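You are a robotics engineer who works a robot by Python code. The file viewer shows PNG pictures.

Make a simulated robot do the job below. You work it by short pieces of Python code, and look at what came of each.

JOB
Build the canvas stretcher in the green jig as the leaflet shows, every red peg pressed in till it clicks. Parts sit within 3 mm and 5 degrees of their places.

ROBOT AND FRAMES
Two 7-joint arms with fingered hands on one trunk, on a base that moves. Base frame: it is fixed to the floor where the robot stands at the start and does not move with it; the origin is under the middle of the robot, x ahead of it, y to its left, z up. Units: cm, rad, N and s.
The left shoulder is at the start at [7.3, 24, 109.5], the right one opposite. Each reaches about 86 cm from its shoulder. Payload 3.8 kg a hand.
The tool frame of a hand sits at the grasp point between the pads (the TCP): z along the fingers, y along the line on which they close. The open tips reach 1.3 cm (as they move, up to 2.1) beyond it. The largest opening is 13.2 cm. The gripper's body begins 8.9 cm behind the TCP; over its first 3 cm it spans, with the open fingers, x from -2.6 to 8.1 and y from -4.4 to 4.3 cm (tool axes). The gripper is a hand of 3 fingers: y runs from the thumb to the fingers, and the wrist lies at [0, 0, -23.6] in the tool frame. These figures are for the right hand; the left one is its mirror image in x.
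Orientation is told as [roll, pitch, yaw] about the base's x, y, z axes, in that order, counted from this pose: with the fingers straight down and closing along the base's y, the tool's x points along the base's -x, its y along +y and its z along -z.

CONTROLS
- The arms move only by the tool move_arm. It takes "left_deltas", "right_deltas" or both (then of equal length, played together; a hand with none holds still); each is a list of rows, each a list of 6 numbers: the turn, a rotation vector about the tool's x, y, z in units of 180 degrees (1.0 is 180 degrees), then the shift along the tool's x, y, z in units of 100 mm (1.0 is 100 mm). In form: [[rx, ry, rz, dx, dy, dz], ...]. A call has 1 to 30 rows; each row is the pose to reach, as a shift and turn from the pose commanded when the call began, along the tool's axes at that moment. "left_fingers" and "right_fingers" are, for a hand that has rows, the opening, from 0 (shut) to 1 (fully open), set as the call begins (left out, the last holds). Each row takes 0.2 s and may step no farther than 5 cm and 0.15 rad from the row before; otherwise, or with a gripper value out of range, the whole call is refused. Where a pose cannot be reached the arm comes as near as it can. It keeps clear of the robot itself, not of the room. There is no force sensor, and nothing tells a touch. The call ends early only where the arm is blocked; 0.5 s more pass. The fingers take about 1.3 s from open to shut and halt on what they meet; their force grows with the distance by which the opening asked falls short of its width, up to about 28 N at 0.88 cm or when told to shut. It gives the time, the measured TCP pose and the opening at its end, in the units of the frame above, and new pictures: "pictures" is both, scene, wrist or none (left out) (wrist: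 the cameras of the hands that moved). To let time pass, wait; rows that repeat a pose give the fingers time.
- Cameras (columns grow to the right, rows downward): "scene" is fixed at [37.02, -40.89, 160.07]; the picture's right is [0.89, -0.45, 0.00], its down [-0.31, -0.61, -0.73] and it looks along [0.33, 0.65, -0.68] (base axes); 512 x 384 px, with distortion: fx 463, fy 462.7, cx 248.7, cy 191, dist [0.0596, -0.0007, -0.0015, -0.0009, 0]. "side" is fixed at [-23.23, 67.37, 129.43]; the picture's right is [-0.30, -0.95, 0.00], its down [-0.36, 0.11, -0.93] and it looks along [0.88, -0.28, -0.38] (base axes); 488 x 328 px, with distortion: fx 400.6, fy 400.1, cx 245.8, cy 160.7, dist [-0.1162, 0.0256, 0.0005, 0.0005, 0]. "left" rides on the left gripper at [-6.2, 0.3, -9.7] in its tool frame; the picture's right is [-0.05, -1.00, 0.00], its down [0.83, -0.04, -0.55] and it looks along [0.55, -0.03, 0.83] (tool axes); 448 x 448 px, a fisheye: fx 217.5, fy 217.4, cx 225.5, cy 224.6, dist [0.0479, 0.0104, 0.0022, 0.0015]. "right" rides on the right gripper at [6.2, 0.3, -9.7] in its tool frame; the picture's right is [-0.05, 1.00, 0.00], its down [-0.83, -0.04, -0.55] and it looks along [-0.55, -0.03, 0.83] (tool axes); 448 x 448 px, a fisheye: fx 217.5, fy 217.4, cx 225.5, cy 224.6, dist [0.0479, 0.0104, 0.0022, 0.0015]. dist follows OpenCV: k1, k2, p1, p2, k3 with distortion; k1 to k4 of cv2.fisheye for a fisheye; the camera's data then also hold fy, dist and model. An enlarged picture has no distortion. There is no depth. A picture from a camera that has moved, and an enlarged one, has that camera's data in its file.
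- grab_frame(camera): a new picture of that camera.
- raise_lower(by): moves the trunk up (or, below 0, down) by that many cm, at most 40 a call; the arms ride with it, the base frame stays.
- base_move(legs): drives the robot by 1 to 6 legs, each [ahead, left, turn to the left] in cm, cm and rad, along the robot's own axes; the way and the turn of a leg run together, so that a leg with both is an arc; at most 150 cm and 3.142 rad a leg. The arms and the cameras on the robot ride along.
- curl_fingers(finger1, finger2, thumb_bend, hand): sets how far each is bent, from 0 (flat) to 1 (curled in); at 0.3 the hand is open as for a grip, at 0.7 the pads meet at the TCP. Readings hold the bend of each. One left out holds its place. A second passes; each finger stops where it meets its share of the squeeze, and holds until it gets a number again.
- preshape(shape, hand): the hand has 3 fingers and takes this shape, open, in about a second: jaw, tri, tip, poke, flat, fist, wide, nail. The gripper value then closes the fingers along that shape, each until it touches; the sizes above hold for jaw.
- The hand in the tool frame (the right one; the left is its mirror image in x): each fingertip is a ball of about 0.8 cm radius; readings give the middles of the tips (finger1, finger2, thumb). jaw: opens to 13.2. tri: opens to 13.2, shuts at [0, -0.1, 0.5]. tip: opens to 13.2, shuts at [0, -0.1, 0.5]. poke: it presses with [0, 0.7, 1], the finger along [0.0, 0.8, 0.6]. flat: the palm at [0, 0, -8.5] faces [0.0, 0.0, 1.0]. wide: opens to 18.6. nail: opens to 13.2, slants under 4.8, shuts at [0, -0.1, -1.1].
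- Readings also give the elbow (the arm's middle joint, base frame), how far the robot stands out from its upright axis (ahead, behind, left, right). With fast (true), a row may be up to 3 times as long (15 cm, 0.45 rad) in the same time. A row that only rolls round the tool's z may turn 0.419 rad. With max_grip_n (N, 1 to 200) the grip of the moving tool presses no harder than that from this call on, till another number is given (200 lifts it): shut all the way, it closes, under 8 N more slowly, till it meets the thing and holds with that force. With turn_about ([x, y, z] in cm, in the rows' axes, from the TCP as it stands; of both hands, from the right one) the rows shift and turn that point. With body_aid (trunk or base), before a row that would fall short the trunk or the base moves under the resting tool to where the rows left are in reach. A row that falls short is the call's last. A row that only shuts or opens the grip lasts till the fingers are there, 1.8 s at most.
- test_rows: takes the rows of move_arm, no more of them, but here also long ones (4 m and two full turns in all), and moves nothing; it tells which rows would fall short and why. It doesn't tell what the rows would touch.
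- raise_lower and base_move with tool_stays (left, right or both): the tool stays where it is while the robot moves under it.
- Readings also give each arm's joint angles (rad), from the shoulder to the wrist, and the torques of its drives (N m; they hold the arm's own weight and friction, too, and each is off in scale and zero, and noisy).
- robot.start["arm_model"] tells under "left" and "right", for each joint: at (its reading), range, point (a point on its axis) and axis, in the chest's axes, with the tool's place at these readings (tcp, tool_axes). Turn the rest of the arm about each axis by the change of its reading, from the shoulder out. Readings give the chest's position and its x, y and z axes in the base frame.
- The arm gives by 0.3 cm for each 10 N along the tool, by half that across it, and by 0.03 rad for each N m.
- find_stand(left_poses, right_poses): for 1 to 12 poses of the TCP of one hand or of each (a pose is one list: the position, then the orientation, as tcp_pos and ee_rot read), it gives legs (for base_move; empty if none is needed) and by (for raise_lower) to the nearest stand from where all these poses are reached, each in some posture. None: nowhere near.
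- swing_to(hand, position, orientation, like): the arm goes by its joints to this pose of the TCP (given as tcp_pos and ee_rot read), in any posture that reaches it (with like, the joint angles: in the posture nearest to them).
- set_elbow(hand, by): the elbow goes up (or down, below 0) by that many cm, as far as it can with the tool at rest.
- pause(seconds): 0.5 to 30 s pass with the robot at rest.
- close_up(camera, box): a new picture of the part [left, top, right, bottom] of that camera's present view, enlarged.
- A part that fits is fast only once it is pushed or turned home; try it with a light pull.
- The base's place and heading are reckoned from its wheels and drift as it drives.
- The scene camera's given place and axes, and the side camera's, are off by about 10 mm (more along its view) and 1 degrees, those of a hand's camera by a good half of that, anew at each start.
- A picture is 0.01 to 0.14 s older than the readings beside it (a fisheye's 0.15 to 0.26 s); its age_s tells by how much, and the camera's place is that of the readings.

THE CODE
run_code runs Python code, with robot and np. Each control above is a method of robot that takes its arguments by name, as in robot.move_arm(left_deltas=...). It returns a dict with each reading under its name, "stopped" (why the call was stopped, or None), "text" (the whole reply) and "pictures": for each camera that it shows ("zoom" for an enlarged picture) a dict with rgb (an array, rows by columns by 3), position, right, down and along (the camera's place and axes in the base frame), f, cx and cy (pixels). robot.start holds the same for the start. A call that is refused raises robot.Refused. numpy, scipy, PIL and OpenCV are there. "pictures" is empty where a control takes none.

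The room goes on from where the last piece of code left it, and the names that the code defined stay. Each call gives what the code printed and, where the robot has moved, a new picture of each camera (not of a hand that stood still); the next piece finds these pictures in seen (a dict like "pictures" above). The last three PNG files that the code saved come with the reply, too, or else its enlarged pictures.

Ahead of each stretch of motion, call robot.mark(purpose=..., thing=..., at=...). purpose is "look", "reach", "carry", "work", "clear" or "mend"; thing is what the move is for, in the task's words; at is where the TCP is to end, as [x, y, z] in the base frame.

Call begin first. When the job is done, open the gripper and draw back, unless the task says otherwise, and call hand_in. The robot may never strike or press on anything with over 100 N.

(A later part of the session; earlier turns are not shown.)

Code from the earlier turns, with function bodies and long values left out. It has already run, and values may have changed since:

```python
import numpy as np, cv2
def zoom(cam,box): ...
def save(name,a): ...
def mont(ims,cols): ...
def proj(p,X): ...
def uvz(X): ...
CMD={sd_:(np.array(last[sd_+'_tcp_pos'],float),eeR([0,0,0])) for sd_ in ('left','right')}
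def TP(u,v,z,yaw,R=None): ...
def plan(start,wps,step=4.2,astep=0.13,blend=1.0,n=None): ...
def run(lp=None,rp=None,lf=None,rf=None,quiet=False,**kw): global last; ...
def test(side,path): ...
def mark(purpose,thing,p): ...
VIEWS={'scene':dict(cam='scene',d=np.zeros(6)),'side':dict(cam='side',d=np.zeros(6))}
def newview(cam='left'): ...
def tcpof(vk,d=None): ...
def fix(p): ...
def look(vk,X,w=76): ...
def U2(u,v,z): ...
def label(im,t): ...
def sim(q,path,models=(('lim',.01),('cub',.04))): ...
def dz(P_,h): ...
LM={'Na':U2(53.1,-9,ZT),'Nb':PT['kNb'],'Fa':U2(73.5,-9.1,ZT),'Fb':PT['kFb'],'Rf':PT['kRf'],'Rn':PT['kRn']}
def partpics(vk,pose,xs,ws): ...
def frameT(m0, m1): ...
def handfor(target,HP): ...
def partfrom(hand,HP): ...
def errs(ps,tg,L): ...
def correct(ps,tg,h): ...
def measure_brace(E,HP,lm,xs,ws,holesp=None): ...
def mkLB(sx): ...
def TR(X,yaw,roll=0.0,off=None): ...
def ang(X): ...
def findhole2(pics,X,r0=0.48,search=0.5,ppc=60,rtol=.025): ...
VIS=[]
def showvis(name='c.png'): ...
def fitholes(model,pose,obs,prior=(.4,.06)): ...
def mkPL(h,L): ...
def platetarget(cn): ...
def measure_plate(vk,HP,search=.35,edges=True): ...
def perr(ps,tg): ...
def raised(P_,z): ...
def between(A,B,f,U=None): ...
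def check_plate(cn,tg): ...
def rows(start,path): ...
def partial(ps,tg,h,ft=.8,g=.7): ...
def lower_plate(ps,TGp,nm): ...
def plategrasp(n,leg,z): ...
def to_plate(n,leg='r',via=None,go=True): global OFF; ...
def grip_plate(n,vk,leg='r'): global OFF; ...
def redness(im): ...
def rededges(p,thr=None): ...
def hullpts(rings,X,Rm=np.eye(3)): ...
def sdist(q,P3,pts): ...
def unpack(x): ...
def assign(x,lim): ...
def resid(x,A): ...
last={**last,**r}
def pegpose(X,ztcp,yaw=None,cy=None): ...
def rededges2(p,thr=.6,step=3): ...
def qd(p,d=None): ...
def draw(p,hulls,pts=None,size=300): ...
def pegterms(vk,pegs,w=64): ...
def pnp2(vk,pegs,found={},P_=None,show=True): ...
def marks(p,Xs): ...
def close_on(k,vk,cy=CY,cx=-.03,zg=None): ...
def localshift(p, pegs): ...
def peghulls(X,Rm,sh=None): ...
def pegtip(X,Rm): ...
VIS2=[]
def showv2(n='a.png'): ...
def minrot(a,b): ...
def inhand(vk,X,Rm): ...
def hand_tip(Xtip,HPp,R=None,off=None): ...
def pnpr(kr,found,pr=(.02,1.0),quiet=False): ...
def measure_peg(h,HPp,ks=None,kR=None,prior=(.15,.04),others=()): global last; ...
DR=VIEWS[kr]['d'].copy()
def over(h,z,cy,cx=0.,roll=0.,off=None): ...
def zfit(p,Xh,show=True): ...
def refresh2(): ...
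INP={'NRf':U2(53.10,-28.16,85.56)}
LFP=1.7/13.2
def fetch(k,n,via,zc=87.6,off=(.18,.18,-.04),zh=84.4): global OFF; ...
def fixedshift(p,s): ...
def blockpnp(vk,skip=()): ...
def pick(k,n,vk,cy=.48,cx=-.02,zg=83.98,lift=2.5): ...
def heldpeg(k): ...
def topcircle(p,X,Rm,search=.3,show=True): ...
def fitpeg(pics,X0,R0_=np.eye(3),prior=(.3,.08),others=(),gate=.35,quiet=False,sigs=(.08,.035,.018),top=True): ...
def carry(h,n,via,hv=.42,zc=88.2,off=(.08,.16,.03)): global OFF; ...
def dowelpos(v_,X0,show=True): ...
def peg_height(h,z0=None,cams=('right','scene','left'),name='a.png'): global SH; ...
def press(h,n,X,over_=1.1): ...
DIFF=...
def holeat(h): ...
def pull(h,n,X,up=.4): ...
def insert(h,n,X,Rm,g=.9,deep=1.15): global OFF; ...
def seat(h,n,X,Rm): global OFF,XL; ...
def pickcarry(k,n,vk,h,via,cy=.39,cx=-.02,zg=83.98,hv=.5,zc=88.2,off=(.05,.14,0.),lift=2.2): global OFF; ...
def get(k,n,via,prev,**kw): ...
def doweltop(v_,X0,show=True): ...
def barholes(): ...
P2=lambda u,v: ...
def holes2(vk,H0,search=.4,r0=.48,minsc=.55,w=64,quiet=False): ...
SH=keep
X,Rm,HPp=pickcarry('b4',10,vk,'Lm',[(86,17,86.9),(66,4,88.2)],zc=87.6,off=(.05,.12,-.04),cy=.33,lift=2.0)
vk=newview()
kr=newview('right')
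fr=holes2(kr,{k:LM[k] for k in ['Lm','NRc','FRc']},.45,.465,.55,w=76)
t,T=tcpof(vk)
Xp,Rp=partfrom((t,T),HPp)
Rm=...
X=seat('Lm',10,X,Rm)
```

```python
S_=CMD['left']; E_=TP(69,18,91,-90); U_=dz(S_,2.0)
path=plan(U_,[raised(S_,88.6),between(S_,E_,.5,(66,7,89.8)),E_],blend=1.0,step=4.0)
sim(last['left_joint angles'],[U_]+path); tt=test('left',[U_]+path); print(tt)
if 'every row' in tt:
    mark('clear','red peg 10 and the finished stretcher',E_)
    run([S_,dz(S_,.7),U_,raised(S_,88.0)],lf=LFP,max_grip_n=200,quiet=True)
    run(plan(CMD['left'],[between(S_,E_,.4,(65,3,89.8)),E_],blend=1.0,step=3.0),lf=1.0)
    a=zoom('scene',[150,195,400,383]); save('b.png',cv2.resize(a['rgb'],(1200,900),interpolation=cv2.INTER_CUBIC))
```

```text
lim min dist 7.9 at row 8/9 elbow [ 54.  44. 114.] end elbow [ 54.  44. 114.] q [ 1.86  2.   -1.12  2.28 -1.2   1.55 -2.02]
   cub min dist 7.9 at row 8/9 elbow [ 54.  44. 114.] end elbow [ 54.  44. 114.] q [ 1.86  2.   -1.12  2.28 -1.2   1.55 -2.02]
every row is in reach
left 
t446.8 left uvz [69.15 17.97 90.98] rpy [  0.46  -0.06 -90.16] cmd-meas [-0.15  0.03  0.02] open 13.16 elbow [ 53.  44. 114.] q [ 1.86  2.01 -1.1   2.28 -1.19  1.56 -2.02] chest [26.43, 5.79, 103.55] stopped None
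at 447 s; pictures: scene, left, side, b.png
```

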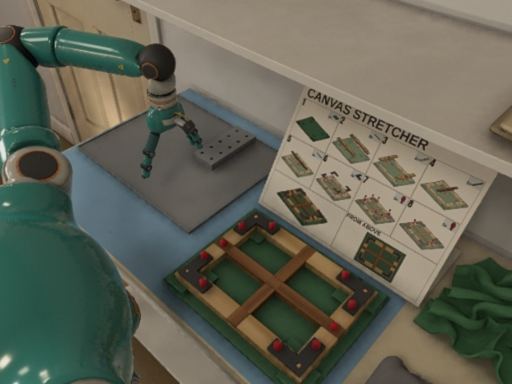

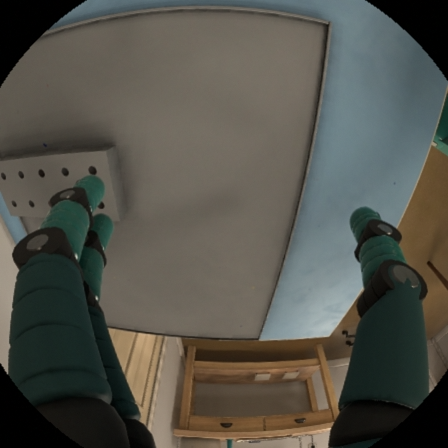

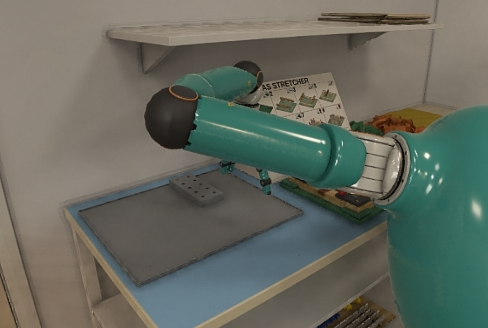

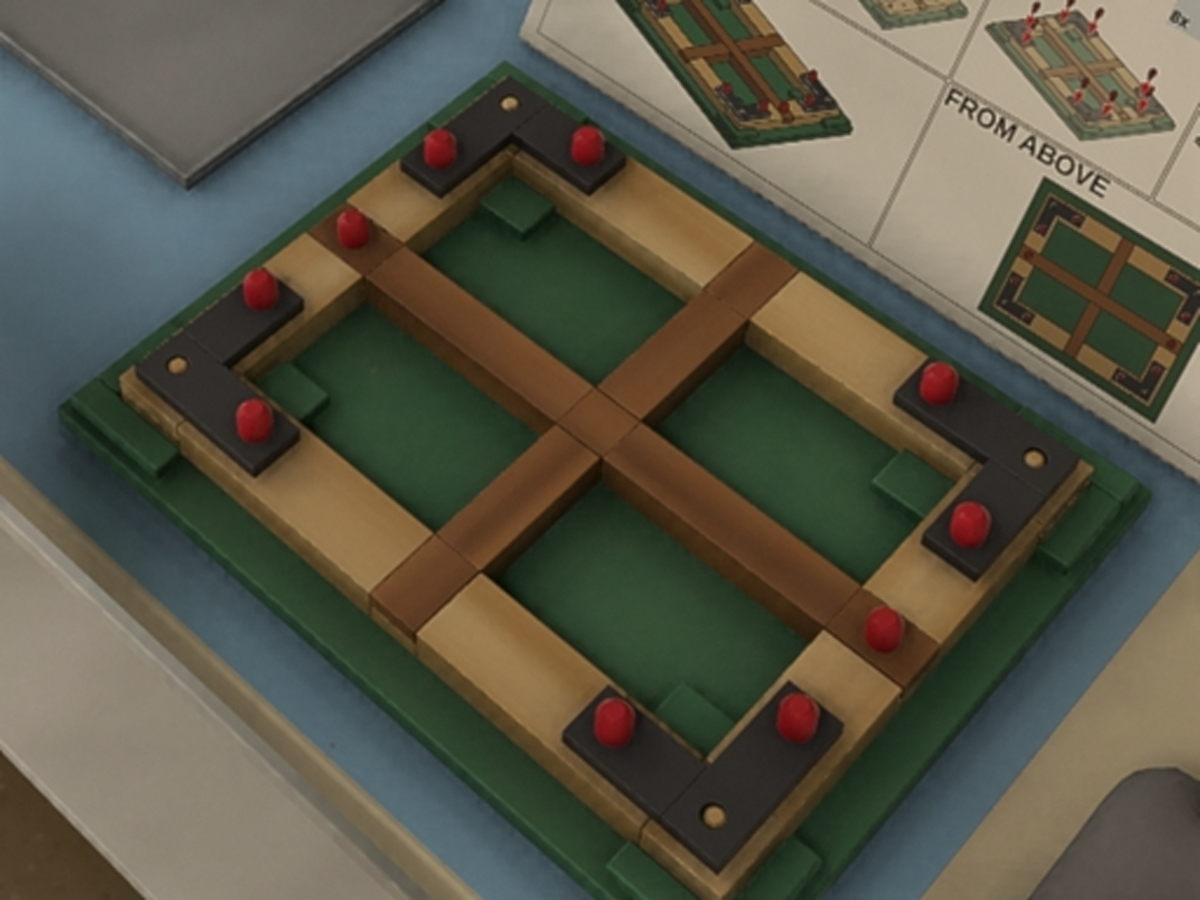

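```python
LM.update(refresh2()); kr=newview('right'); VIEWS[kr]['d']=DR.copy()
fr=holes2(kr,{k:LM[k] for k in ['NRc','FRc','NLc','FLc']},.45,.47,.5,w=76,quiet=True); pnpr(kr,fr,pr=(.003,.15))
keep=SH; SH=dict(L=.06,r=.38,ch=.01); tiles=[]
for h in ['NRf','NRr','FRf','FRr','FLf','FLr','NLr','NLf','Rm','Lm']:
    X0=np.r_[INP[h][:2],LM[h][2]+1.43]; ps_=look('scene',X0-[0,0,.7],w=60); pr_=look(kr,X0-[0,0,.7],w=76)
    X,Rm=fitpeg([pr_,ps_],X0,prior=(.12,.02),others=[v for k,v in INP.items() if k!=h],quiet=True); VIS2.clear()
    print(h,uvz(X)[0].round(2),'head foot above its seat %.2f'%(X[2]-1.43-LM[h][2]))
    p=ps_; u=proj(fix(p),X0-[0,0,1])[0].astype(int); tiles.append(label(cv2.resize(np.clip((p['rgb'][max(u[1]-100,0):u[1]+100,max(u[0]-100,0):u[0]+100]/255.)**.7*270,0,255).astype(np.uint8),(280,280)),h))
SH=keep; save('a.png',mont(tiles,5))
print({c:doweltop('scene',LM[c]).round(2) for c in ('NLc','FLc','NRc','FRc')},{c:uvz(LM[c])[0,:2].round(2) for c in ('NLc','FLc','NRc','FRc')}); VIS2.clear()
a=look(kr,U2(63,-30,83),w=150); b=look('scene',U2(53,-18.6,83),w=130)
save('c.png',np.hstack([cv2.resize(a['rgb'][::-1,::-1],(640,640)),cv2.resize(b['rgb'],(853,640))]))
```

```text
moved {'NRc': [0.0, 0.01], 'FRc': [-0.0, 0.0], 'NLc': [0.03, 0.03], 'FLc': [0.01, -0.01]}
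pnp r446.80 {'NRc': 0.004, 'FRc': 0.002, 'FLc': 0.002} [-0.01  0.    0.   -0.1   0.06  0.51]
NRf [ 53.08 -28.15  85.51] head foot above its seat 0.01
NRr [ 57.74 -32.87  85.56] head foot above its seat 0.05
FRf [ 68.75 -32.87  85.53] head foot above its seat 0.02
FRr [ 73.54 -28.16  85.47] head foot above its seat -0.04
FLf [73.53 -9.14 85.5 ] head foot above its seat -0.01
FLr [68.91 -4.36 85.42] head foot above its seat -0.08
NLr [53.1  -9.13 85.51] head foot above its seat -0.00
NLf [57.84 -4.38 85.52] head foot above its seat 0.01
Rm [ 63.27 -32.86  84.63] head foot above its seat -0.08
Lm [63.38 -4.37 84.59] head foot above its seat -0.11
{'NLc': array([53.07, -4.43]), 'FLc': array([73.51, -4.46]), 'NRc': array([ 53.04, -32.86]), 'FRc': array([ 73.46, -32.9 ])} {'NLc': array([53.05, -4.43]), 'FLc': array([73.51, -4.46]), 'NRc': array([ 52.99, -32.8 ]), 'FRc': array([ 73.52, -32.87])}
at 447 s; pictures: a.png, c.png
```

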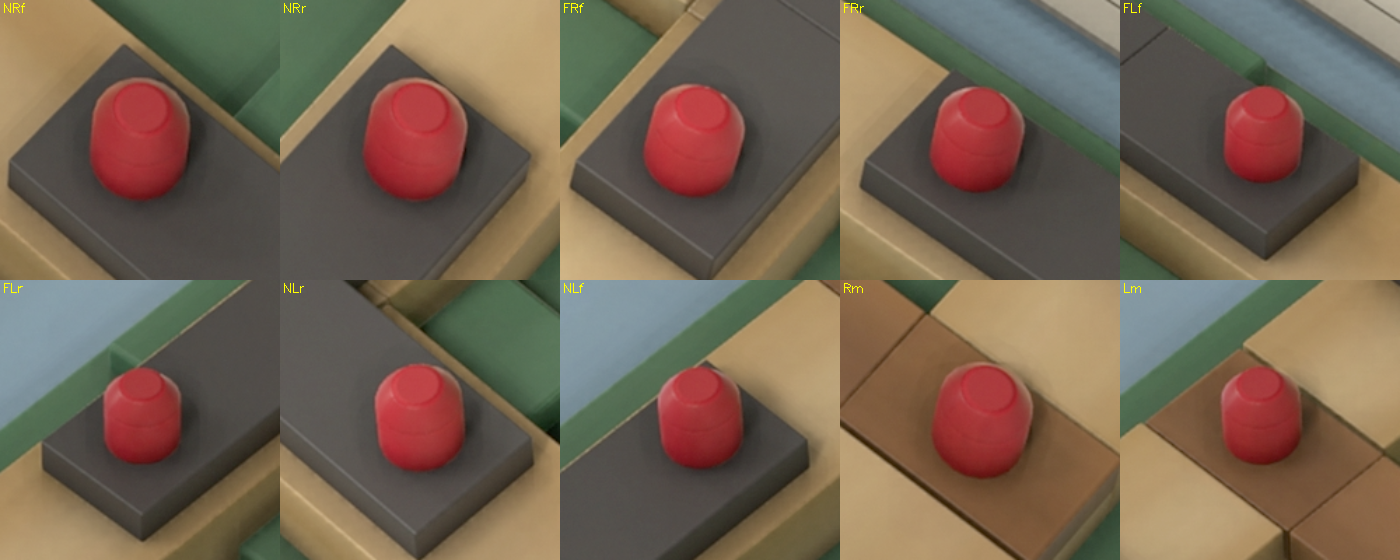

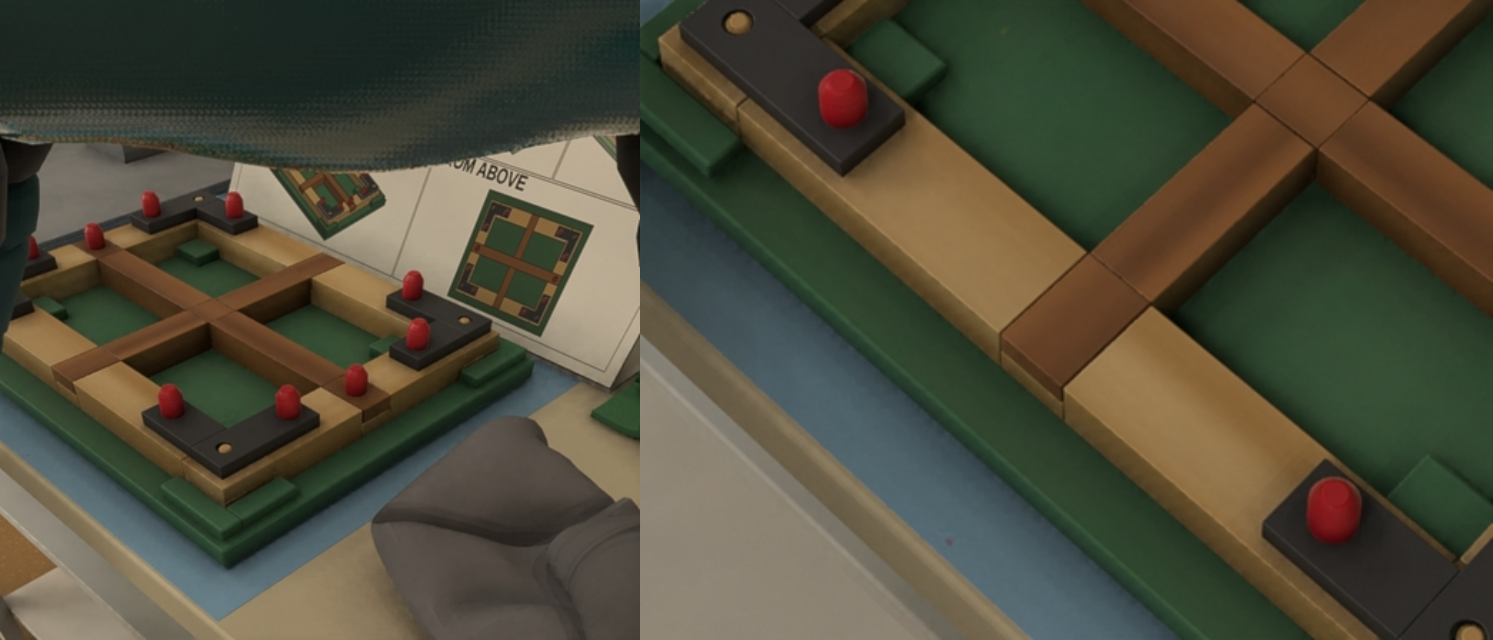

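Request:
hand_in()

```text
Handed in.
```

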